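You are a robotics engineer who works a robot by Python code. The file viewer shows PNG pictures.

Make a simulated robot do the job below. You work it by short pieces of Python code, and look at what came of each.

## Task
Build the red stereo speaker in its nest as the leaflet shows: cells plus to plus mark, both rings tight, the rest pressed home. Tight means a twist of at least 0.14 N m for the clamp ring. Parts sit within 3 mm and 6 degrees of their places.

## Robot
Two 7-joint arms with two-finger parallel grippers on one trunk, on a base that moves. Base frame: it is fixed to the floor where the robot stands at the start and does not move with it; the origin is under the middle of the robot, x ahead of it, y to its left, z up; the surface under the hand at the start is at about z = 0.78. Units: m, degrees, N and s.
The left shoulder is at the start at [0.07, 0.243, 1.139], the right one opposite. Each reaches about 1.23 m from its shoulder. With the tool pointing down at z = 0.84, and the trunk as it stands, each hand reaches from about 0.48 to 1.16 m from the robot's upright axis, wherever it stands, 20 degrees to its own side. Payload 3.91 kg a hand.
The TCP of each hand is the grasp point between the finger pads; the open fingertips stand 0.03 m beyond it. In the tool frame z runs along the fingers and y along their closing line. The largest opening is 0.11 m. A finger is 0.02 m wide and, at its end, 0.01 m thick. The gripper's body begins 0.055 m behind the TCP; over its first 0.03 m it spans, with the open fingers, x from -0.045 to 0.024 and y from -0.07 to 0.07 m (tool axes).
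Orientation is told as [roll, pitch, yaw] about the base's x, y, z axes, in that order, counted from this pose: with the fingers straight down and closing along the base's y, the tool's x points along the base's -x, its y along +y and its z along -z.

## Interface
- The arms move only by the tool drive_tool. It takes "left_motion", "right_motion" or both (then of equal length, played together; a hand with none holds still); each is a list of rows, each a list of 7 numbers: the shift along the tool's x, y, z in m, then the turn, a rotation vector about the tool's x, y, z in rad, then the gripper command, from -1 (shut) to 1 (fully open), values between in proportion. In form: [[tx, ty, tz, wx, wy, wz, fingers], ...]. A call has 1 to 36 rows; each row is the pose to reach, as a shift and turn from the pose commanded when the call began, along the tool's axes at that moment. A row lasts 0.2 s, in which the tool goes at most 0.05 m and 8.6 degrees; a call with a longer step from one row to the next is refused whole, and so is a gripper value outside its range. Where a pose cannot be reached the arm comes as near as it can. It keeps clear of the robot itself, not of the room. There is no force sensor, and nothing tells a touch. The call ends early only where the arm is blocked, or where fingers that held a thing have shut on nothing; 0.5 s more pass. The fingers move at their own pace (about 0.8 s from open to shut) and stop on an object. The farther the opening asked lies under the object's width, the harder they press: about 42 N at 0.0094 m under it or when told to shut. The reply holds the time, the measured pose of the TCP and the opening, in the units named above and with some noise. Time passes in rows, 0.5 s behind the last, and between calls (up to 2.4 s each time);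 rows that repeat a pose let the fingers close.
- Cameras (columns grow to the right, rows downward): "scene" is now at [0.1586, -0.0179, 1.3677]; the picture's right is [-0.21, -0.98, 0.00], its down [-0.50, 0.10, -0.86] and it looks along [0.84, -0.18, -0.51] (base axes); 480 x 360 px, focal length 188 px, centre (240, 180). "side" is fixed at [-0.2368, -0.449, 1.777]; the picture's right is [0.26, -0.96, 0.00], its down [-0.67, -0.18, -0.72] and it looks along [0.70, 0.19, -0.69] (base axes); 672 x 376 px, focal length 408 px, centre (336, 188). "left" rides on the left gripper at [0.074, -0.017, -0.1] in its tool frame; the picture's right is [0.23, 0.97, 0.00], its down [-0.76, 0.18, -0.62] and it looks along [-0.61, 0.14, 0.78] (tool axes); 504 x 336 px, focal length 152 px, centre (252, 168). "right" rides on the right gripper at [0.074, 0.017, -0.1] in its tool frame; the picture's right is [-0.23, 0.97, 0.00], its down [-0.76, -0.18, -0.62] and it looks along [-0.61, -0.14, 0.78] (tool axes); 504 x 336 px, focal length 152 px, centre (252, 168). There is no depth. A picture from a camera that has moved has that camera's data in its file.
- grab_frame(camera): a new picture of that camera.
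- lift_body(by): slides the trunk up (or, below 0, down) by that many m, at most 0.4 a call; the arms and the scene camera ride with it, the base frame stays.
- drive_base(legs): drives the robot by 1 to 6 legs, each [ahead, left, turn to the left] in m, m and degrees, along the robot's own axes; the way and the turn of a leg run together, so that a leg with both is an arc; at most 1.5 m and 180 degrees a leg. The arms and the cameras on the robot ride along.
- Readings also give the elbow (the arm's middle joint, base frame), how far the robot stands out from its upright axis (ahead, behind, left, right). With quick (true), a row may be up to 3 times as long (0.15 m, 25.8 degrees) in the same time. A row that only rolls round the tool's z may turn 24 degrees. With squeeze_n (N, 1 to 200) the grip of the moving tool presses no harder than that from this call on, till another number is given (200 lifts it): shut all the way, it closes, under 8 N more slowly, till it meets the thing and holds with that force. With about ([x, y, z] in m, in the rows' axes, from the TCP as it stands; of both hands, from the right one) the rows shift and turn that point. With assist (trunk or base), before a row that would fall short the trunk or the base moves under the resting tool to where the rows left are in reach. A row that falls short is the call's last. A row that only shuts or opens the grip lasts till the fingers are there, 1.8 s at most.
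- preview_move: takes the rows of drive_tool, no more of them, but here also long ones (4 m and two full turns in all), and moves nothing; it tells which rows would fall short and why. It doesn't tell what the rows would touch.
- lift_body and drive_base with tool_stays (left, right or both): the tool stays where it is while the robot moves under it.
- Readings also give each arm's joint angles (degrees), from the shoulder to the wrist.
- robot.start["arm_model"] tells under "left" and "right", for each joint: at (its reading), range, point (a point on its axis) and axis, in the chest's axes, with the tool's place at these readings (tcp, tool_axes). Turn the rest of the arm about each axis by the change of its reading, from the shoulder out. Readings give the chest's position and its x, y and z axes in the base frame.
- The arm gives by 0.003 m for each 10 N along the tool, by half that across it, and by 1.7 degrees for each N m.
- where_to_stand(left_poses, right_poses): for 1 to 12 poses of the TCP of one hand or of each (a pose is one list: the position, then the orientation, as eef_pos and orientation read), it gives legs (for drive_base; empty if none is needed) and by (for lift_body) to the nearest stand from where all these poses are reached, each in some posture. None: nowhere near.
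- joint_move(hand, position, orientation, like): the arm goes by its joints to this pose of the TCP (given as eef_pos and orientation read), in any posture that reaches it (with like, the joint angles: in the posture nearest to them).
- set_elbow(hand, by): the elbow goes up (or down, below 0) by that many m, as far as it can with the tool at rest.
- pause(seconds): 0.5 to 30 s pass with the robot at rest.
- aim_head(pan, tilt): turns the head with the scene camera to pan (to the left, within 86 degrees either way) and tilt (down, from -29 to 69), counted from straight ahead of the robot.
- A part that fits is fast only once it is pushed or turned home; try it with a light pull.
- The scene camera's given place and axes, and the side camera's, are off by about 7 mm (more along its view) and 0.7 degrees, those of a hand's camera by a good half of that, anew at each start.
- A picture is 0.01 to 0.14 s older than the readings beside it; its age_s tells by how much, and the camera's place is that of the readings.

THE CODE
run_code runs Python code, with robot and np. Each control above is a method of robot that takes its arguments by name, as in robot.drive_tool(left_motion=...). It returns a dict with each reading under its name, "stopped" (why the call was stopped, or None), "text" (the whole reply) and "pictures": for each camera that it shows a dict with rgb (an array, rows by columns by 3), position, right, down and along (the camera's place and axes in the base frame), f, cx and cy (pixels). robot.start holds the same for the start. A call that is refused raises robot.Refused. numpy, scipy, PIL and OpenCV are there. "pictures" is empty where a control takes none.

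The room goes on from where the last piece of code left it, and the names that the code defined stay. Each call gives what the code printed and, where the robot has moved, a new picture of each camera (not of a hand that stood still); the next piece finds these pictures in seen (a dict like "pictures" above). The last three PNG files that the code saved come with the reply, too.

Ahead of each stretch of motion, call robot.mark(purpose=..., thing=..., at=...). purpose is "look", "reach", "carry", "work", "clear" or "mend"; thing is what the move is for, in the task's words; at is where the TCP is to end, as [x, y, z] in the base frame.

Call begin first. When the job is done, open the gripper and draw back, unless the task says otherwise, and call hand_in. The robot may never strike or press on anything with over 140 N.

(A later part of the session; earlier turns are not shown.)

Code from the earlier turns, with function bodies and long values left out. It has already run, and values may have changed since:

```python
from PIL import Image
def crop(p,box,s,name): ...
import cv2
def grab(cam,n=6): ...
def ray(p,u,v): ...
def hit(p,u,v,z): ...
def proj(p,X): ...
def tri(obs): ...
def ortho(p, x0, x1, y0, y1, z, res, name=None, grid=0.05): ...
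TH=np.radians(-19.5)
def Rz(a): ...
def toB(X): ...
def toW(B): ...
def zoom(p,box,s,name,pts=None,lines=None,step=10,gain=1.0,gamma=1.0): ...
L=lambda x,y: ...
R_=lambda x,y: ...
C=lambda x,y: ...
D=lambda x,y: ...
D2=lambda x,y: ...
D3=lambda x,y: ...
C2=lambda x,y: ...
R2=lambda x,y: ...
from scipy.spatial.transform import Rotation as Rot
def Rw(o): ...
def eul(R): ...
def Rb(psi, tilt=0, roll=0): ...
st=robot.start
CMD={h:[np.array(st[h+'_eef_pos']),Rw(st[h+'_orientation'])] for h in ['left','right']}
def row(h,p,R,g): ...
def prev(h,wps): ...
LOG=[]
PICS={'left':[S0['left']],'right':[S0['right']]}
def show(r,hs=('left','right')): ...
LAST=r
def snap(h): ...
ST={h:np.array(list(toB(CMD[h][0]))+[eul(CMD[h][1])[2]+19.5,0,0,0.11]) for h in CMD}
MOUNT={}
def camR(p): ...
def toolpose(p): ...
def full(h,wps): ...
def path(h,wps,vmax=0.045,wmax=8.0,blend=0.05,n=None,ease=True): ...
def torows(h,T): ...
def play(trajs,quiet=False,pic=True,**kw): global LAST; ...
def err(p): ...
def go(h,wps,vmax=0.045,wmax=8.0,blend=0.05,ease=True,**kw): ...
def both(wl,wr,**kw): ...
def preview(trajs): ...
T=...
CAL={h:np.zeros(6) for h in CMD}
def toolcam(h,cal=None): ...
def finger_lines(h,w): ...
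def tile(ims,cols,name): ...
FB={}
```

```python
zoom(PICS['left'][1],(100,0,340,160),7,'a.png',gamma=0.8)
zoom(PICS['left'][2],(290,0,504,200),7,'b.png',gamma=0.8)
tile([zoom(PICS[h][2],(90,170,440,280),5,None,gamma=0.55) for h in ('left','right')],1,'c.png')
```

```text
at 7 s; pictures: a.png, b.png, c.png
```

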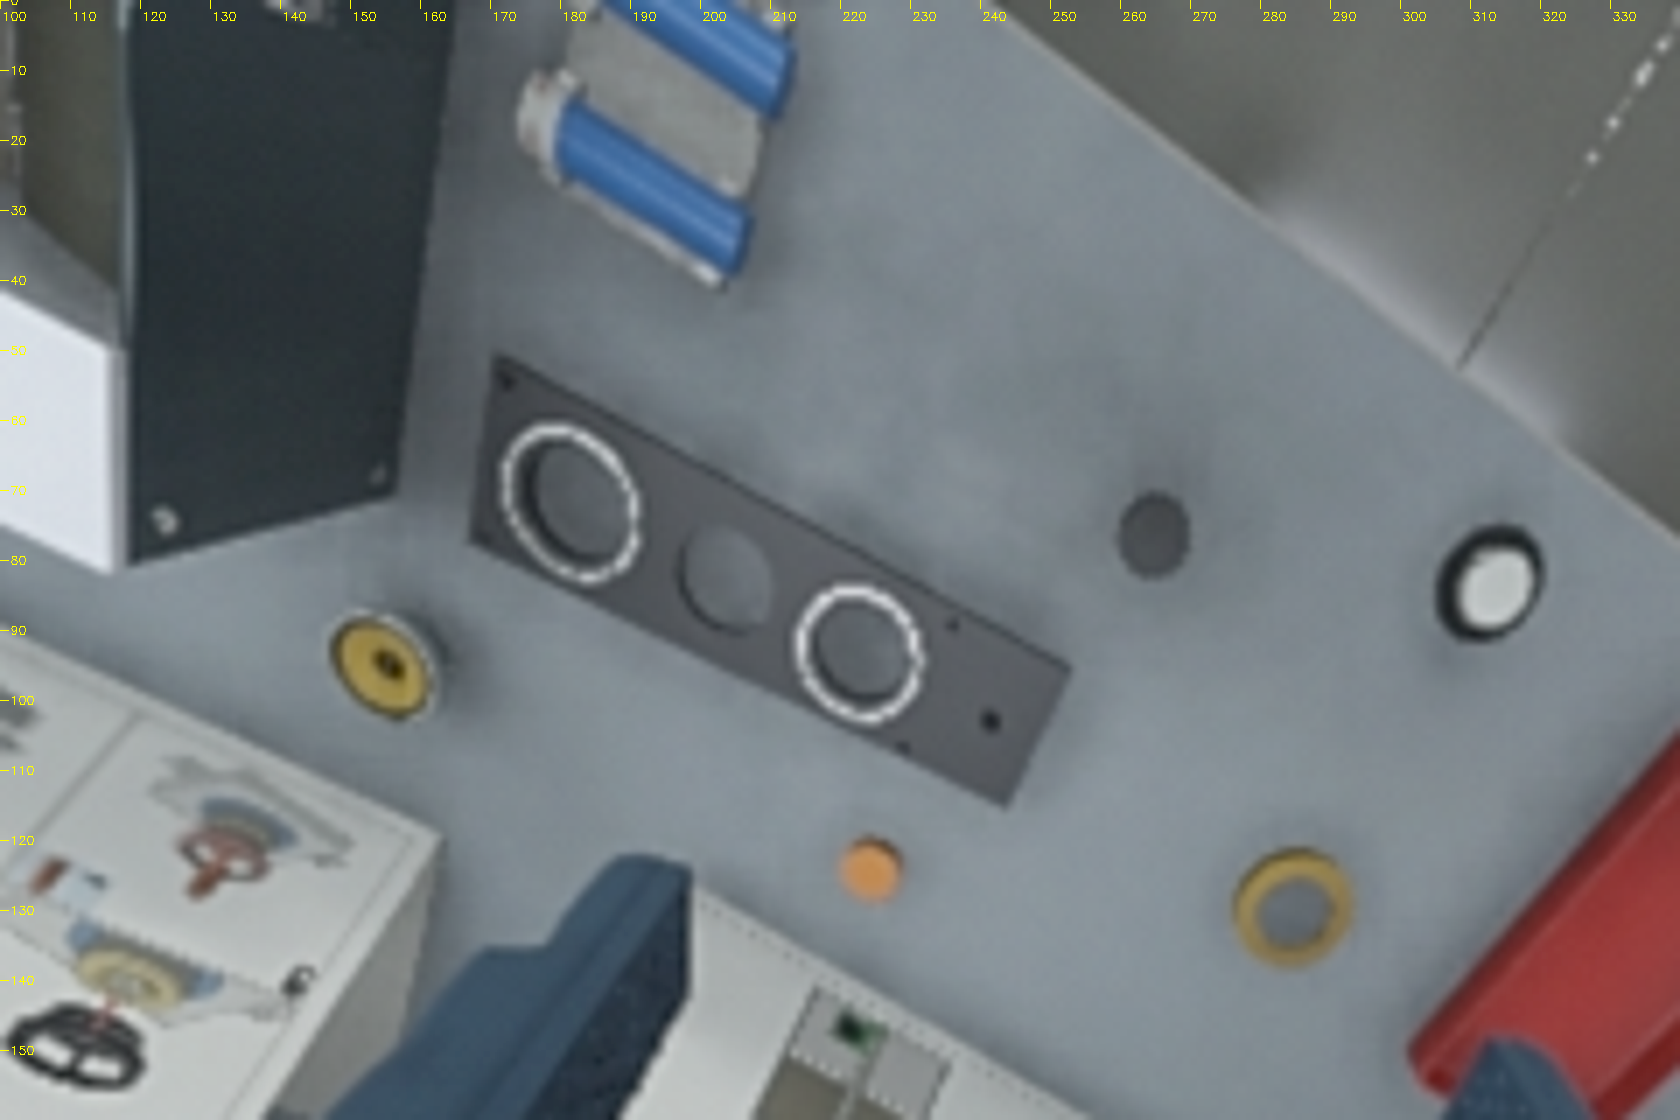

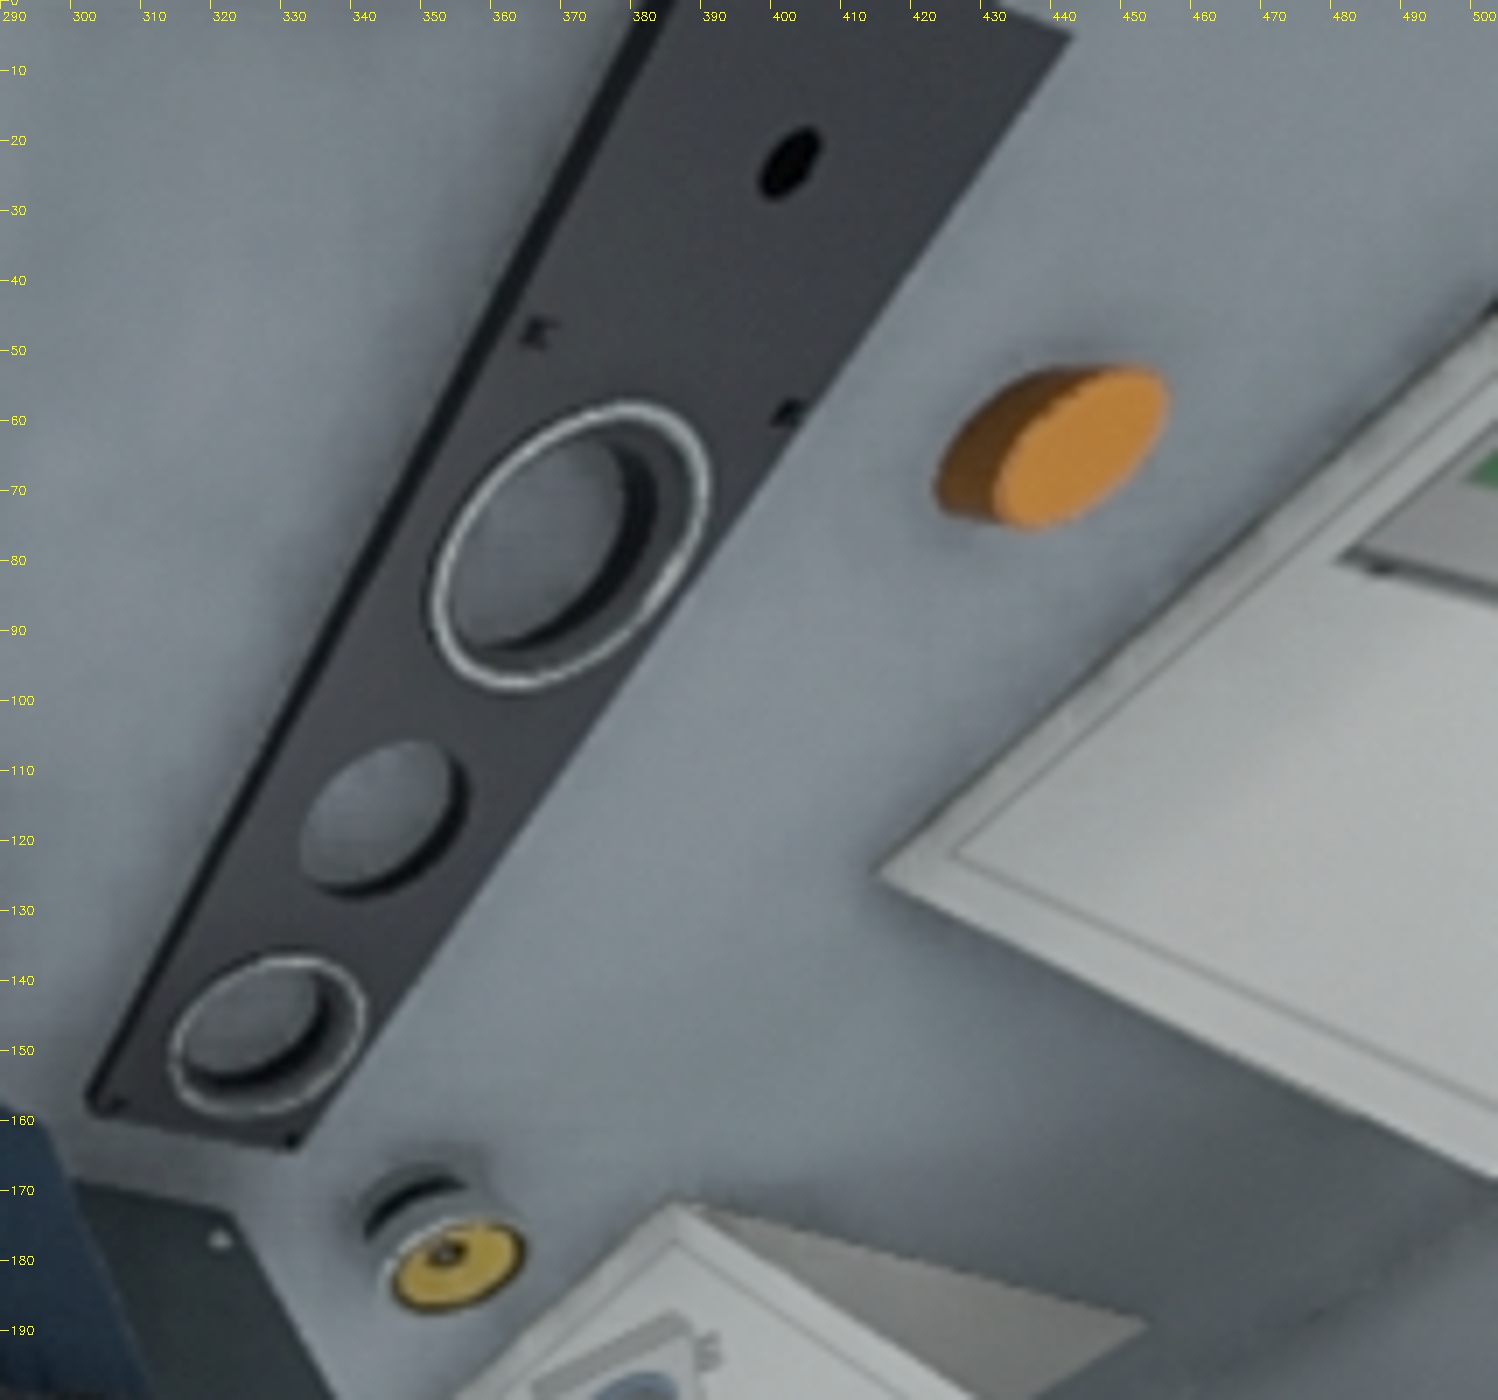

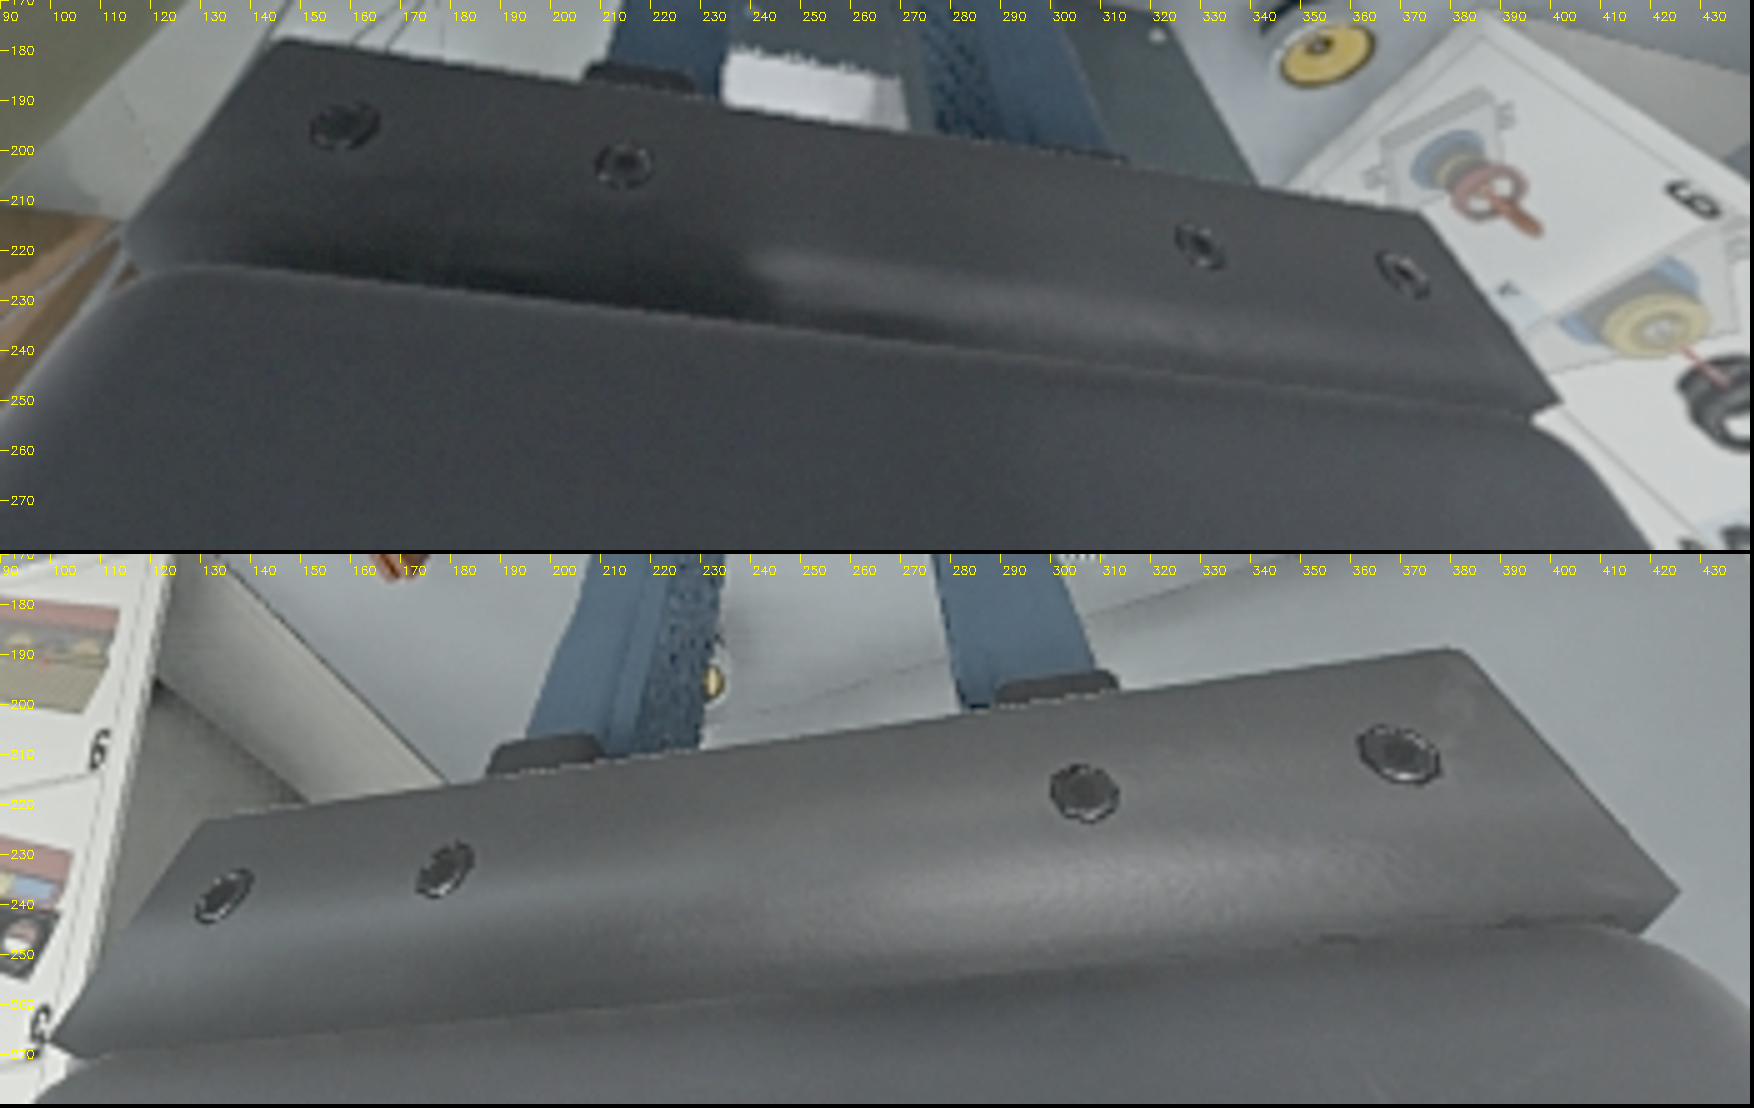

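```python
from scipy.optimize import least_squares
from scipy.sparse import lil_matrix
RBW=Rz(TH).T
def basepose(p):   # fused tool pose in bench frame
    if 'bp' not in p:
        x,R=toolpose(p)
        Rm=Rot.from_matrix([R,p['R']]).mean().as_matrix()
        x2=p['position']-Rm@MOUNT[p['hand']][0]
        p['bp']=(RBW@((x2+p['tcp'])/2),RBW@Rm)
    return p['bp']
def tpose(p,d=None):
    x,R=basepose(p); d=p.get('d',np.zeros(6)) if d is None else d
    return x+d[:3],Rot.from_rotvec(d[3:]).as_matrix()@R
def cam(h,i,cal=None,d=None):  # calibrated camera in the bench frame
    p=PICS[h][i]; x,R=tpose(p,d); c=toolcam(h,cal)
    return dict(position=x+R@c['position'],right=R@c['right'],down=R@c['down'],along=R@c['along'],f=152.1,cx=252.,cy=168.,rgb=p['rgb'])
def tcam(h,i):
    c=toolcam(h); c['rgb']=PICS[h][i]['rgb']; return c
def bcam(p): return dict(p,position=RBW@p['position'],right=RBW@p['right'],down=RBW@p['down'],along=RBW@p['along'])
FOBS=[('left',.11,-1,0,198.6,123.6),('left',.11,-1,1,198.8,142.3),('left',.11,1,0,312.3,148.0),('left',.11,1,1,304.1,162.9),
('left',.0338,-1,0,241.0,132.2),('left',.0338,1,0,276.5,140.3),('left',.0338,1,1,271.1,156.4),
('right',.11,-1,0,194.8,150.9),('right',.11,-1,1,202.7,166.3),('right',.11,1,0,313.1,126.7),('right',.11,1,1,313.1,145.7),
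('right',.036,-1,0,231.3,143.7),('right',.036,-1,1,237.0,160.1),('right',.036,1,0,270.9,135.2)]
SOBS={'left':np.array([[345,127],[623,165],[1199,246],[1404,274]])/5+[90,170],'right':(np.array([[224,896],[445,870],[1085,793],[1399,755]])-[0,554])/5+[90,170]}
OBS={}
def add(h,i,box,s,**pts):
    for k,(x,y) in pts.items(): OBS.setdefault(k,{})[h,i]=(box[0]+x/s,box[1]+y/s)
add('left',0,(0,0),7,bh=(1633,1028),bbl=(1645,1089),knob=(1526,1128),drvL=(1124,957),fs1=(978,946),fs2=(1131,828),l1=(1360,1116),ftr=(435,778),ftl=(935,998),flr=(414,610),fll=(963,876),col2=(1526,976),bbr=(1205,870),redring=(264,471))
add('left',1,(100,0),7,bh=(990,720),bbl=(1005,808),knob=(870,873),drvL=(389,663),fs1=(165,520),fs2=(378,474),ftl=(112,574),fll=(120,348),col2=(860,654),col1=(570,504),bbr=(468,541),l2=(441,832),g1=(952,624),g2=(903,746))
add('left',2,(290,0),7,bh=(790,163),bbl=(1074,35),knob=(1080,449),drvL=(447,1253),fs2=(220,1239),l1=(875,873),col2=(568,551),col1=(267,1038),bbr=(297,1151),l2=(677,1201),g1=(538,332),g2=(787,412))
add('right',0,(290,0),7,bh=(1287,702),bbl=(1258,789),knob=(1038,902),drvL=(626,864),l1=(782,971),l2=(543,1003),ftr=(562,803),ftl=(998,868),flr=(695,587),fll=(1180,664))
add('right',0,(170,136),15,cl1=(656,126),cl2=(627,245))
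add('right',0,(0,0),4.5,l3=(1057,549),l4=(441,548),gh=(547,470),redring=(1232,453))
add('right',2,(80,0),5,cl1=(1057,524),cl2=(1063,625),l3=(1224,60),l4=(226,821),gh=(241,597))
def BA(verbose=True,spos=0.0004,srot=0.1):
    names=[k for k in OBS if len(OBS[k])>1]; views=sorted({v for k in names for v in OBS[k]})
    X0=[tri([(cam(*v),*uv) for v,uv in OBS[k].items()])[0] for k in names]
    x0=np.r_[CAL['left'],CAL['right'],0.0095,0.0295,0,0.02,-0.066,0.025,0.05,np.zeros(6*len(views)),np.ravel(X0)]
    nv=19+6*len(views)
    def res(x,rep=False):
        cal={'left':x[:6],'right':x[6:12]};fx,fz,fw,sx,sz,y1,y2=x[12:19]
        r=[]
        tc={h:toolcam(h,cal[h]) for h in cal}
        for h in cal:
            r+=[cal[h][:3]/0.003,cal[h][3:]/np.radians(0.4)]
            e=proj(tc[h],[[sx,y,sz] for y in (-y2,-y1,y1,y2)])-SOBS[h]; r.append(e.ravel()/0.4)
            if rep: print('screws',e.ravel().round(1))
        r.append([(fx-0.0097)/0.0005,(fz-0.0297)/0.0004,fw/0.0004])
        e=np.array([proj(tc[h],[fx*(1-2*b),s*(w/2+fw),fz])-[u,v] for h,w,s,b,u,v in FOBS]); r.append(e.ravel()/0.4)
        if rep: print('fingers',e.ravel().round(1))
        cs={}
        for j,v in enumerate(views):
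            d=x[19+6*j:25+6*j]; cs[v]=cam(*v,cal[v[0]],d); r+=[d[:3]/spos,d[3:]/np.radians(srot)]
        for j,k in enumerate(names):
            X=x[nv+3*j:nv+3*j+3]
            e=np.array([proj(cs[v],X)-uv for v,uv in OBS[k].items()]); r.append(e.ravel()/0.35)
            if rep: print(f'{k:8s}',X,e.ravel().round(1))
        return np.concatenate(r)
    s=least_squares(res,x0,loss='soft_l1',f_scale=2,x_scale=1e-3)
    x=s.x; sd=np.sqrt(np.diag(np.linalg.inv(s.jac.T@s.jac)))
    if verbose: res(x,True)
    CAL['left']=x[:6];CAL['right']=x[6:12]
    for j,v in enumerate(views): PICS[v[0]][v[1]]['d']=x[19+6*j:25+6*j]
    for a,h in ((0,'left'),(6,'right')): print(h,(x[a:a+3]*1000).round(2),np.degrees(x[a+3:a+6]).round(2),'sd',(sd[a:a+3]*1000).round(2),np.degrees(sd[a+3:a+6]).round(2))
    print('geom',x[12:19],'cost',s.cost,len(s.fun)-len(x))
    return {k:x[nv+3*j:nv+3*j+3] for j,k in enumerate(names)}
PT=BA()
tile([ortho(cam('left',i),0.57,0.67,0.48,0.59,0.80,0.0002,None,0.01) for i in (0,1,2)],3,'a.png')
```

```text
screws [-0.1 -0.2  0.1  0.   0.3  0.1 -0.3  0.2]
screws [ 0.1  0.1 -0.  -0.  -0.1 -0.   0.1 -0. ]
fingers [ 0.3  0.1 -0.1 -0.   0.3 -0.2  0.1 -0.1 -0.2  0.4 -0.1 -0.2 -0.7 -0.2 -0.2  0.   0.3 -0.   0.3  0.  -0.1  0.1 -0.1 -0.2  0.  -0.2 -0.2  0.2]
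bh       [0.7365 0.6952 0.7916] [-0.  -0.  -0.  -0.2  0.1 -0.  -0.1 -0.1]
bbl      [0.7659 0.7161 0.7917] [-0.4  0.3  0.1  0.1 -0.1 -0.1  0.  -0.1]
knob     [0.8189 0.6761 0.7899] [-0.3 -0.1  0.  -0.  -0.  -0.1  0.1  0.3]
drvL     [0.8194 0.4861 0.8016] [ 0.1  0.   0.  -0.1  0.   0.1 -0.   0. ]
fs1      [0.7599 0.4731 0.9064] [-0.1  0.   0.1 -0. ]
fs2      [0.7591 0.4739 0.7971] [ 0.1 -0.4 -0.2 -0.1  0.4 -0.1]
l1       [0.8621 0.6014 0.7822] [-0.3 -0.5  0.2 -0.  -0.1 -0.3]
ftr      [0.7671 0.3461 0.9277] [-0.  0. -0. -0.]
ftl      [0.7697 0.4735 0.928 ] [ 0.   0.4 -0.  -0.2 -0.1 -0.1]
flr      [0.7162 0.3468 0.928 ] [ 0.  -0.1  0.   0. ]
fll      [0.7183 0.4755 0.9269] [ 0.5 -0.3 -0.4  0.2  0.   0.1]
col2     [0.737  0.6415 0.7952] [ 0.2  0.3  0.   0.  -0.1  0.1]
bbr      [0.7679 0.5025 0.7904] [-0.2  0.3  0.1 -0.1 -0.1 -0.1]
redring  [0.7984 0.1865 0.7858] [-0.   0.1 -0.  -0.1]
col1     [0.7387 0.5342 0.7943] [ 0.2  0.1 -0.1  0.2]
l2       [0.8902 0.5067 0.7839] [ 0.2  0.3 -0.3  0.1  0.1  0.2]
g1       [0.7123 0.6683 0.7914] [0.1 0.  0.  0. ]
g2       [0.7622 0.6686 0.7914] [-0. -0. -0. -0.]
cl1      [0.9468 0.0248 0.7915] [-0. -0.  0.  0.]
cl2      [0.9774 0.0175 0.7918] [ 0.   0.1 -0.  -0. ]
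l3       [0.8695 0.0873 0.7844] [ 0.1  0.1 -0.  -0. ]
l4       [ 0.9175 -0.3132  0.7796] [ 0.1 -0.1 -0.   0.1]
gh       [ 0.8569 -0.2212  0.7824] [ 0.1 -0.  -0.   0. ]
left [-0.73 -4.78 -1.64] [-0.18 -0.01  0.08] sd [0.51 0.31 0.69] [0.08 0.11 0.1 ]
right [-0.12 -0.08  5.  ] [ 0.4   0.01 -0.13] sd [0.51 0.28 0.68] [0.09 0.14 0.1 ]
geom [ 0.0096  0.0297  0.0006  0.0233 -0.0637  0.0251  0.0457] cost 20.950278096137016 93
at 7 s; pictures: a.png
```

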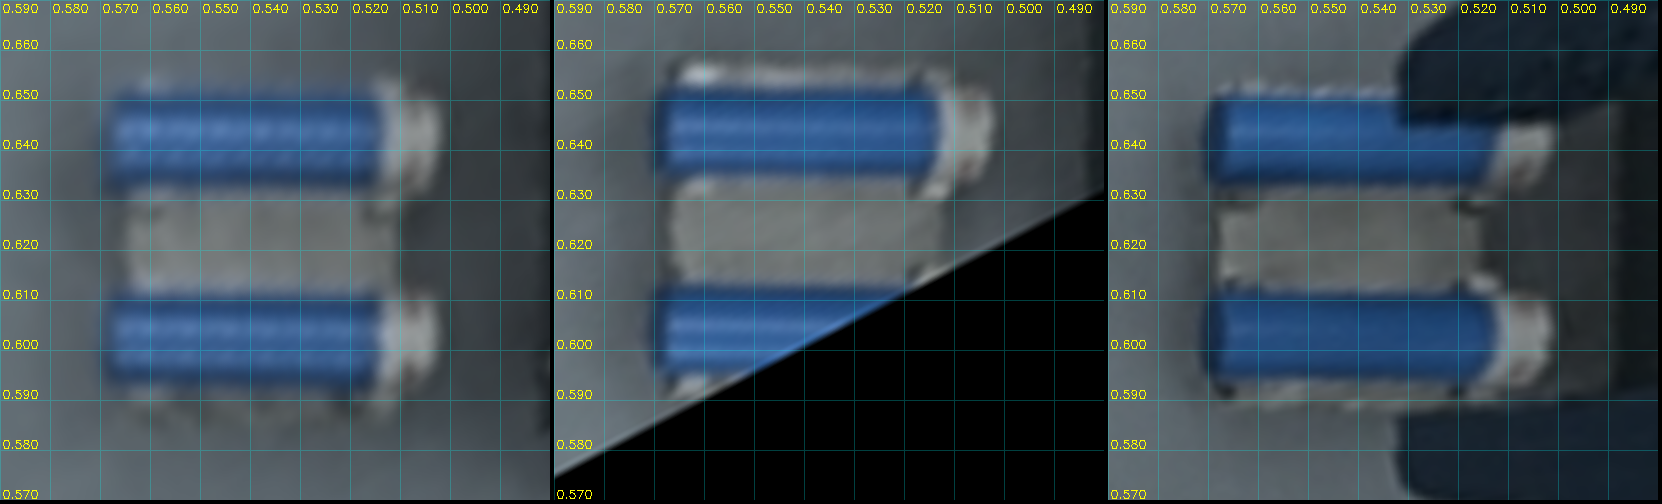

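```python
def plane(c,O,ex,ey,a0,a1,b0,b1,res,grid=0.01,gamma=0.7):
    a=a0+(np.arange(int(round((a1-a0)/res)))+.5)*res;b=b0+(np.arange(int(round((b1-b0)/res)))+.5)*res
    A,B=np.meshgrid(a,b);W=np.array(O)+A[...,None]*np.array(ex)+B[...,None]*np.array(ey)
    uv=proj(c,W).astype(np.float32)-.5
    im=cv2.remap(c['rgb'],uv[...,0],uv[...,1],cv2.INTER_CUBIC); im=(255*(im/255.)**gamma).astype(np.uint8);ov=im.copy()
    for g in np.arange(np.ceil(a0/grid),a1/grid)*grid: x=int(round((g-a0)/res));cv2.line(ov,(x,0),(x,9999),(0,255,255),1)
    for g in np.arange(np.ceil(b0/grid),b1/grid)*grid: x=int(round((g-b0)/res));cv2.line(ov,(0,x),(9999,x),(0,255,255),1)
    im=cv2.addWeighted(im,.75,ov,.25,0)
    for g in np.arange(np.ceil(a0/grid),a1/grid)*grid: cv2.putText(im,'%d'%round(g*1000),(int((g-a0)/res)+2,12),0,.4,(255,255,0),1)
    for g in np.arange(np.ceil(b0/grid),b1/grid)*grid: cv2.putText(im,'%d'%round(g*1000),(2,int((g-b0)/res)-2),0,.4,(255,255,0),1)
    return im
tile([plane(tcam(h,2),[0.01,0,0],[0,1,0],[0,0,1],-0.07,0.07,-0.06,0.04,0.0002) for h in ('left','right')],2,'a.png')
SC1=snap('scene')
tile([ortho(cam('right',0),0.6,0.74,-0.16,0.14,z,0.0002,None,0.01) for z in (0.792,0.838)],1,'b.png')
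zoom(SC1,(235,230,335,290),16,'c.png',step=5);
```

```text
at 7 s; pictures: a.png, b.png, c.png
```

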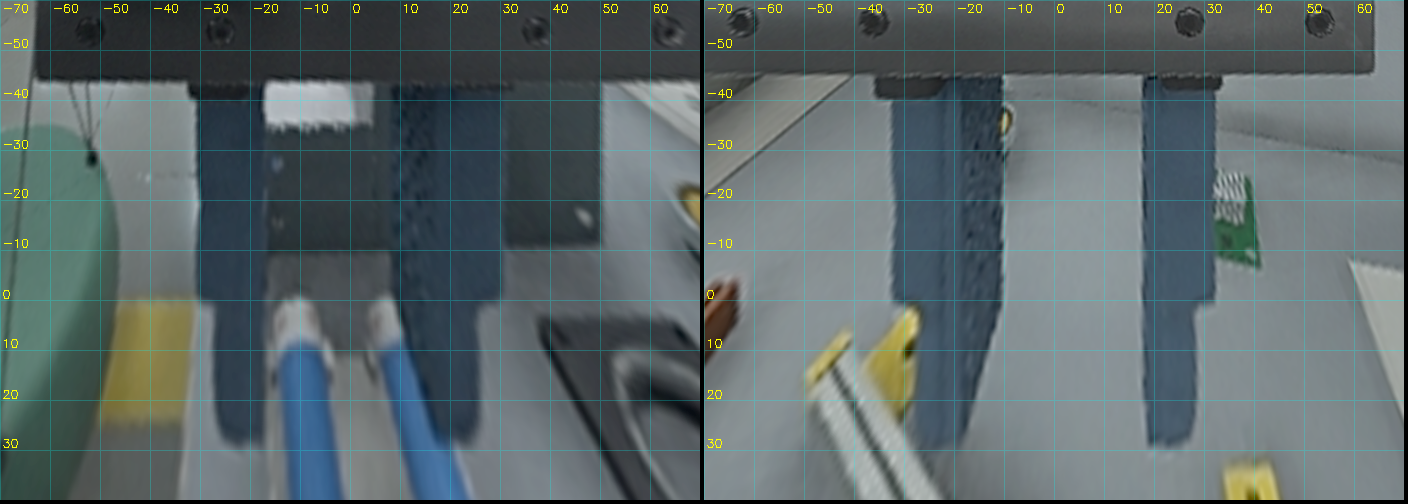

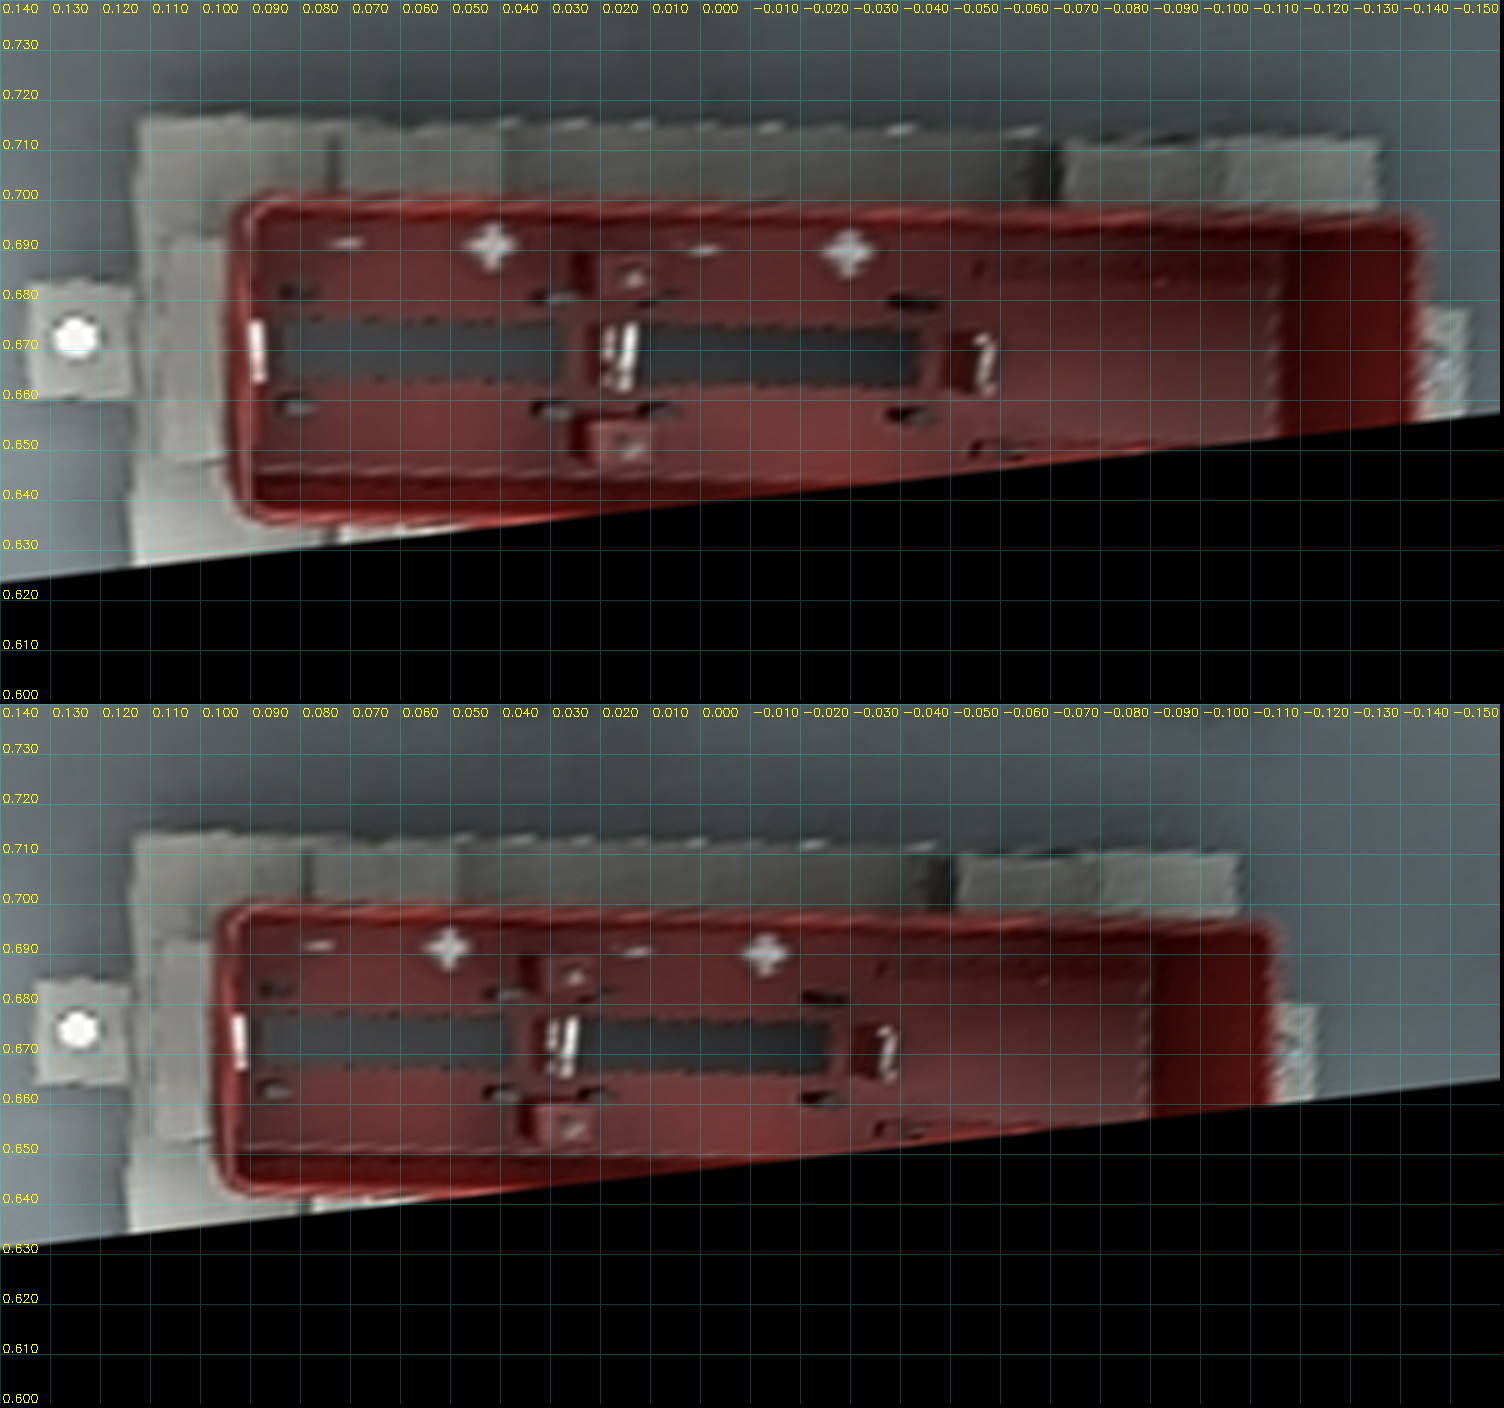

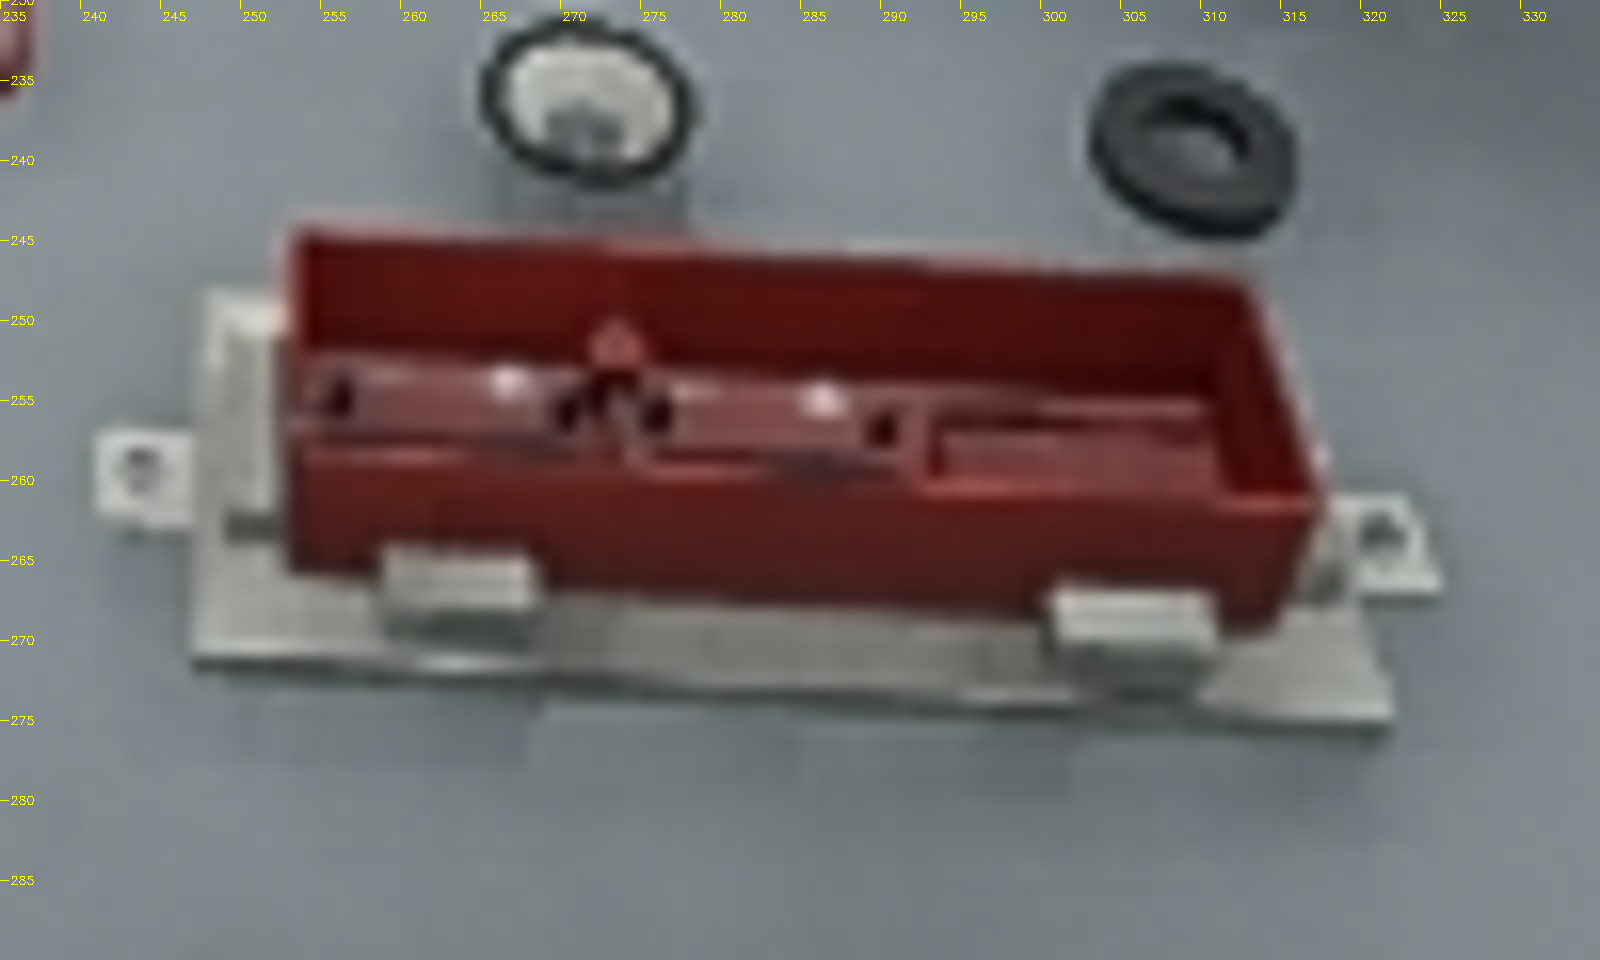

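```python
r=go('left',[dict(u=0.6042,v=0.540,z=0.875),dict(v=0.537,z=0.845)])
zoom(PICS['left'][-1],(170,40,504,220),5,'a.png',gamma=0.8)
tile([ortho(cam('left',i),0.57,0.67,0.48,0.59,0.796,0.00013,None,0.01) for i in (0,1,2,3)],2,'b.png')
```

```text
{"left joints allow a turn about the tool's z of": [130.0, -220.0]}
t 8.0 stopped: None
  left B [0.6037 0.5366 0.8431] ori [-0.2, 0.0, -109.6] w 0.033 err mm [-0.5 -0.4 -1.9] deg [ 0.   0.2 -0.1] q [68.3, 63.0, -76.8, 125.2, 78.1, -90.4, -43.5] elb [0.23  0.87  1.043]
left pic 3
   cam-based TCP [0.6037 0.5365 0.8448] err mm [-0.45 -0.5  -0.23] deg [ 0.26  0.32 -0.03] w 0.033
at 8 s; pictures: scene, left, side, a.png, b.png
```

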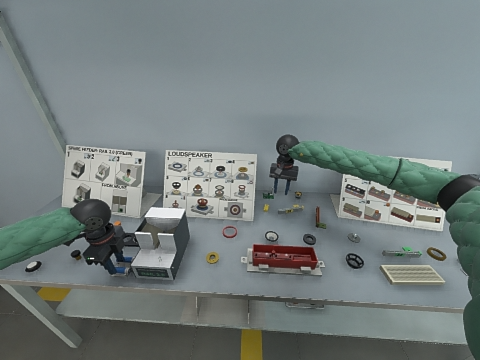

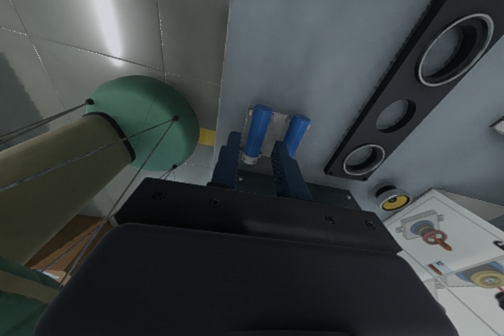

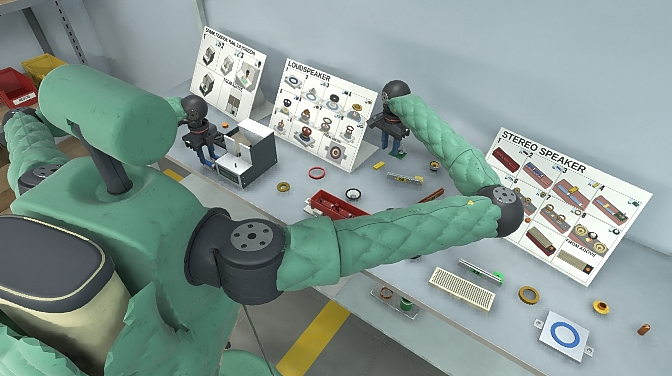

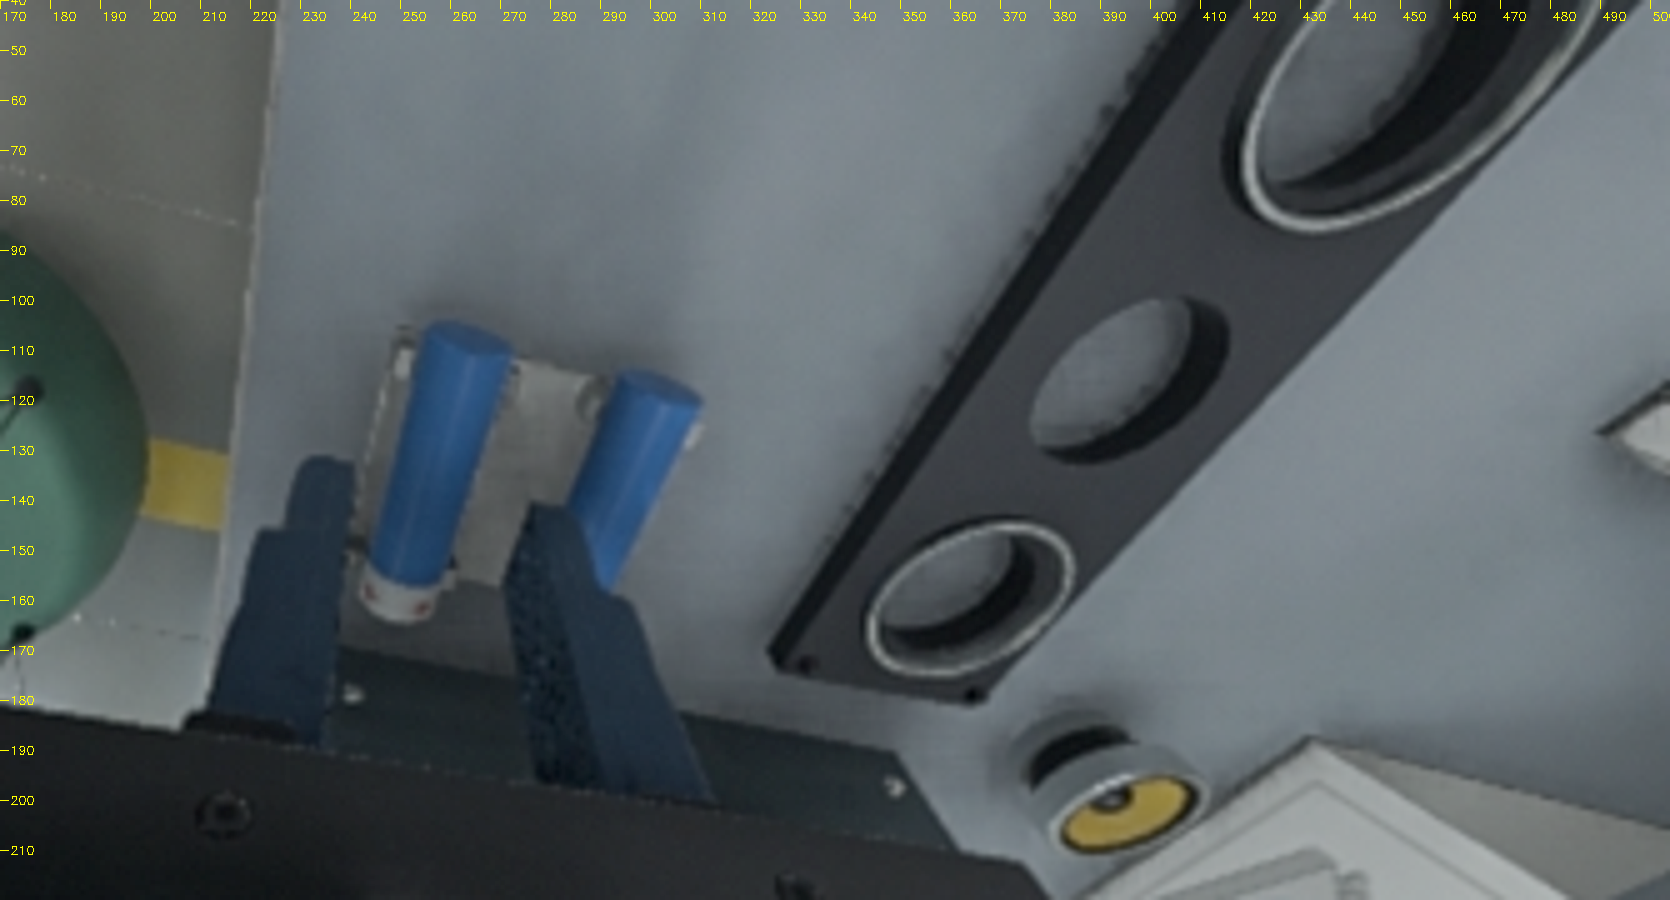

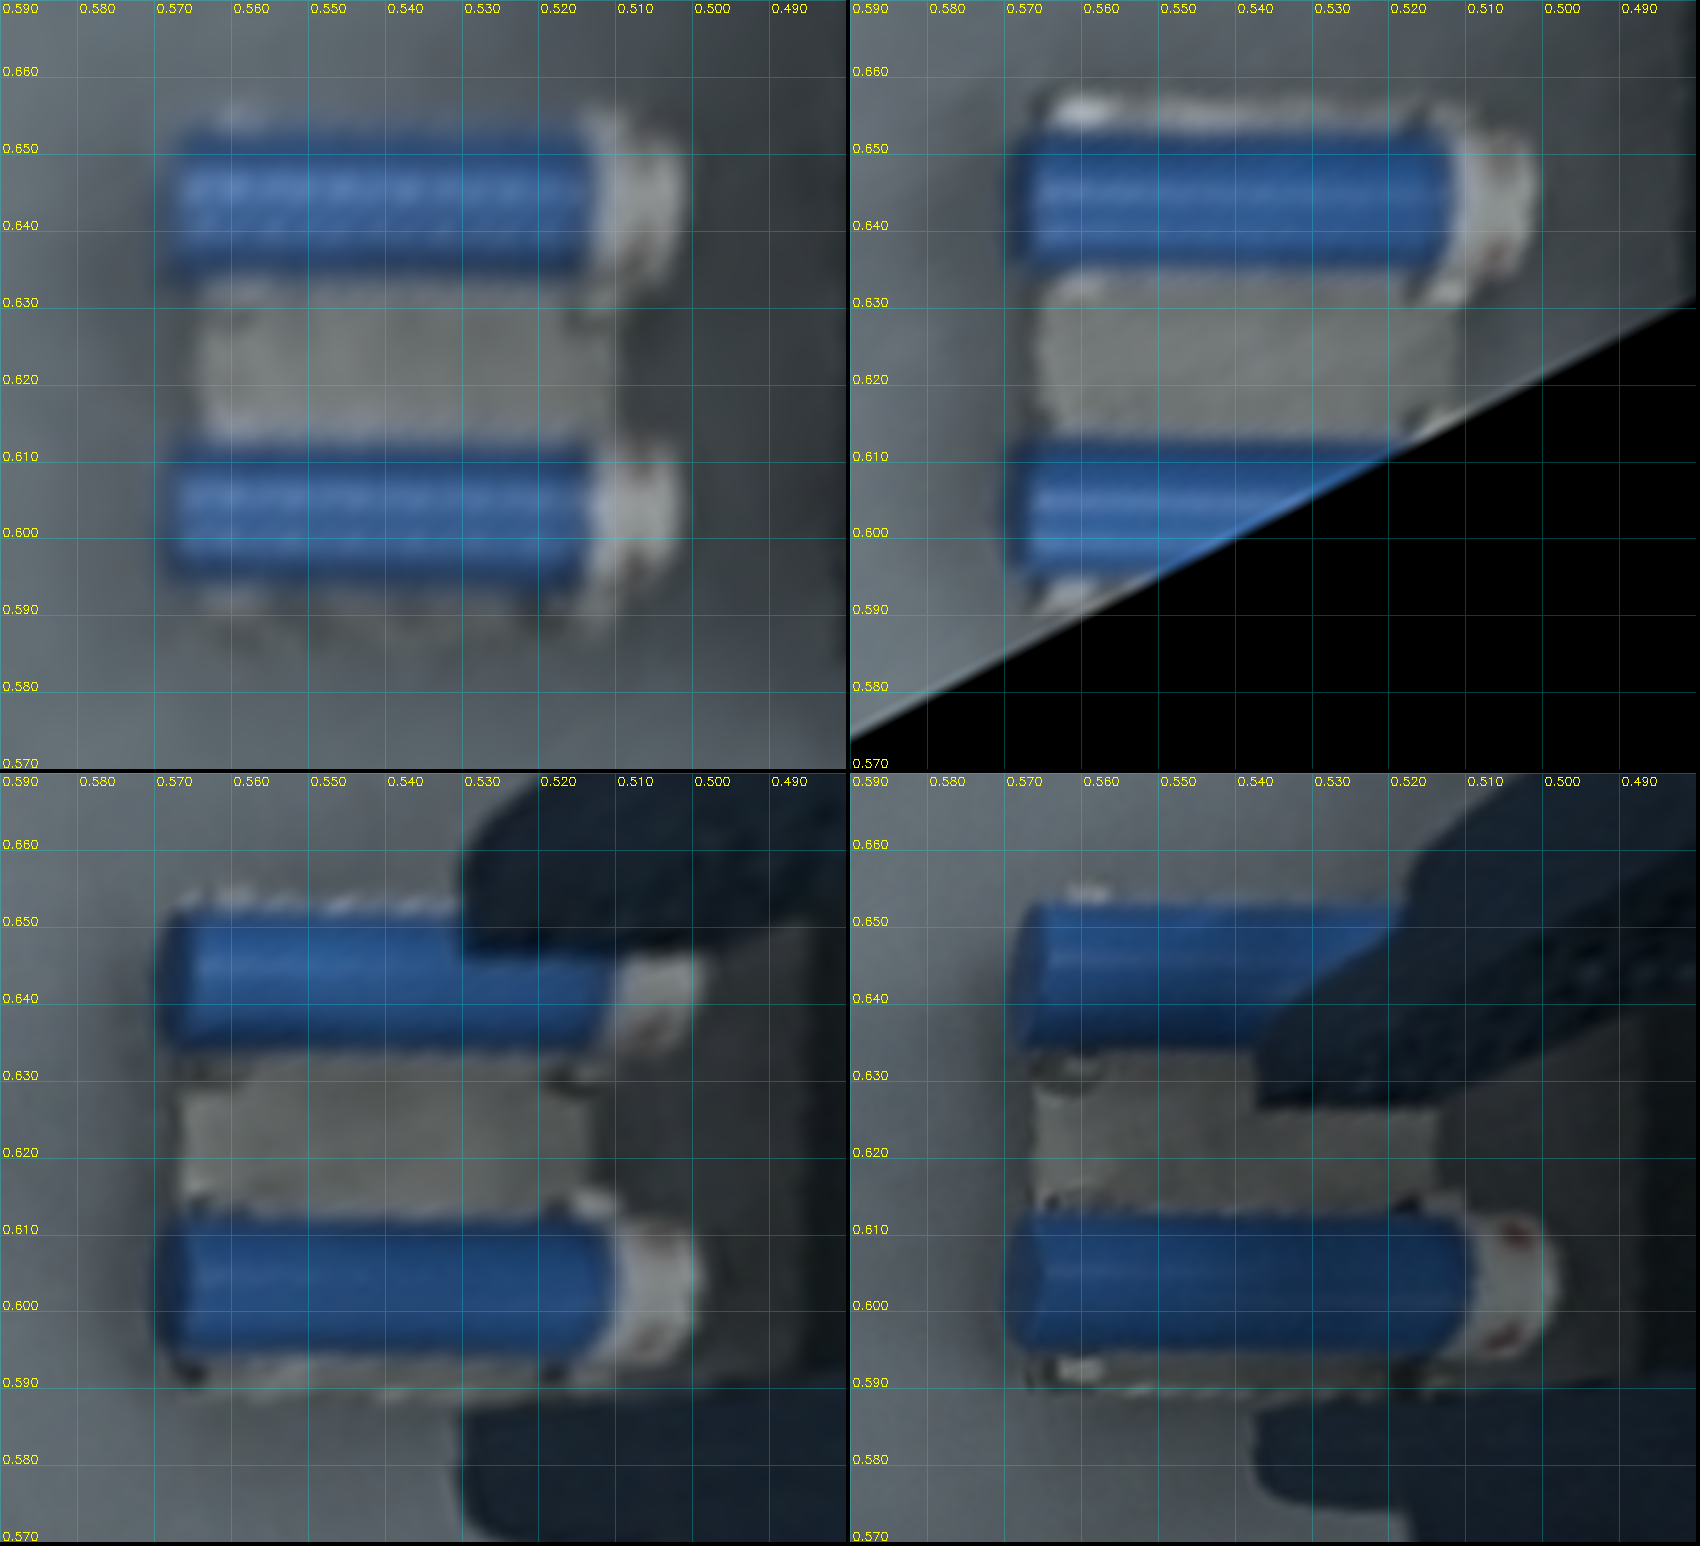

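```python
add('left',3,(170,40),5,drvL=(1113,797),fs2=(895,787),l1=(1600,432),l2=(1313,740),col1=(971,601),bbr=(983,705))
def hold(T,n=1,**ch):
    s=T[-1].copy()
    if 'w' in ch: s[6]=ch['w']
    return np.vstack([T]+[s]*n)
T=path('left',[dict(z=0.822)],vmax=0.02)
r=play({'left':hold(T,1,w=0)})
tile([zoom(PICS['left'][-1],(200,80,320,200),7,None,gamma=0.7),plane(tcam('left',-1),[0,0,0.025],[0,1,0],[-1,0,0],-0.03,0.03,-0.05,0.05,0.00012)],2,'a.png')
```

```text
{"left joints allow a turn about the tool's z of": [130.0, -220.0]}
t 9.7 stopped: None
  left B [0.6035 0.5364 0.8215] ori [0.0, 0.1, -109.5] w 0.017 err mm [-0.7 -0.6 -0.5] deg [ 0.1 -0.  -0. ] q [66.5, 62.8, -77.6, 124.6, 76.0, -88.7, -43.8] elb [0.226 0.869 1.036]
left pic 4
   cam-based TCP [0.6032 0.538  0.8223] err mm [-0.95  0.96  0.33] deg [ 0.21  0.   -0.09] w 0.017
at 10 s; pictures: scene, left, side, a.png
```

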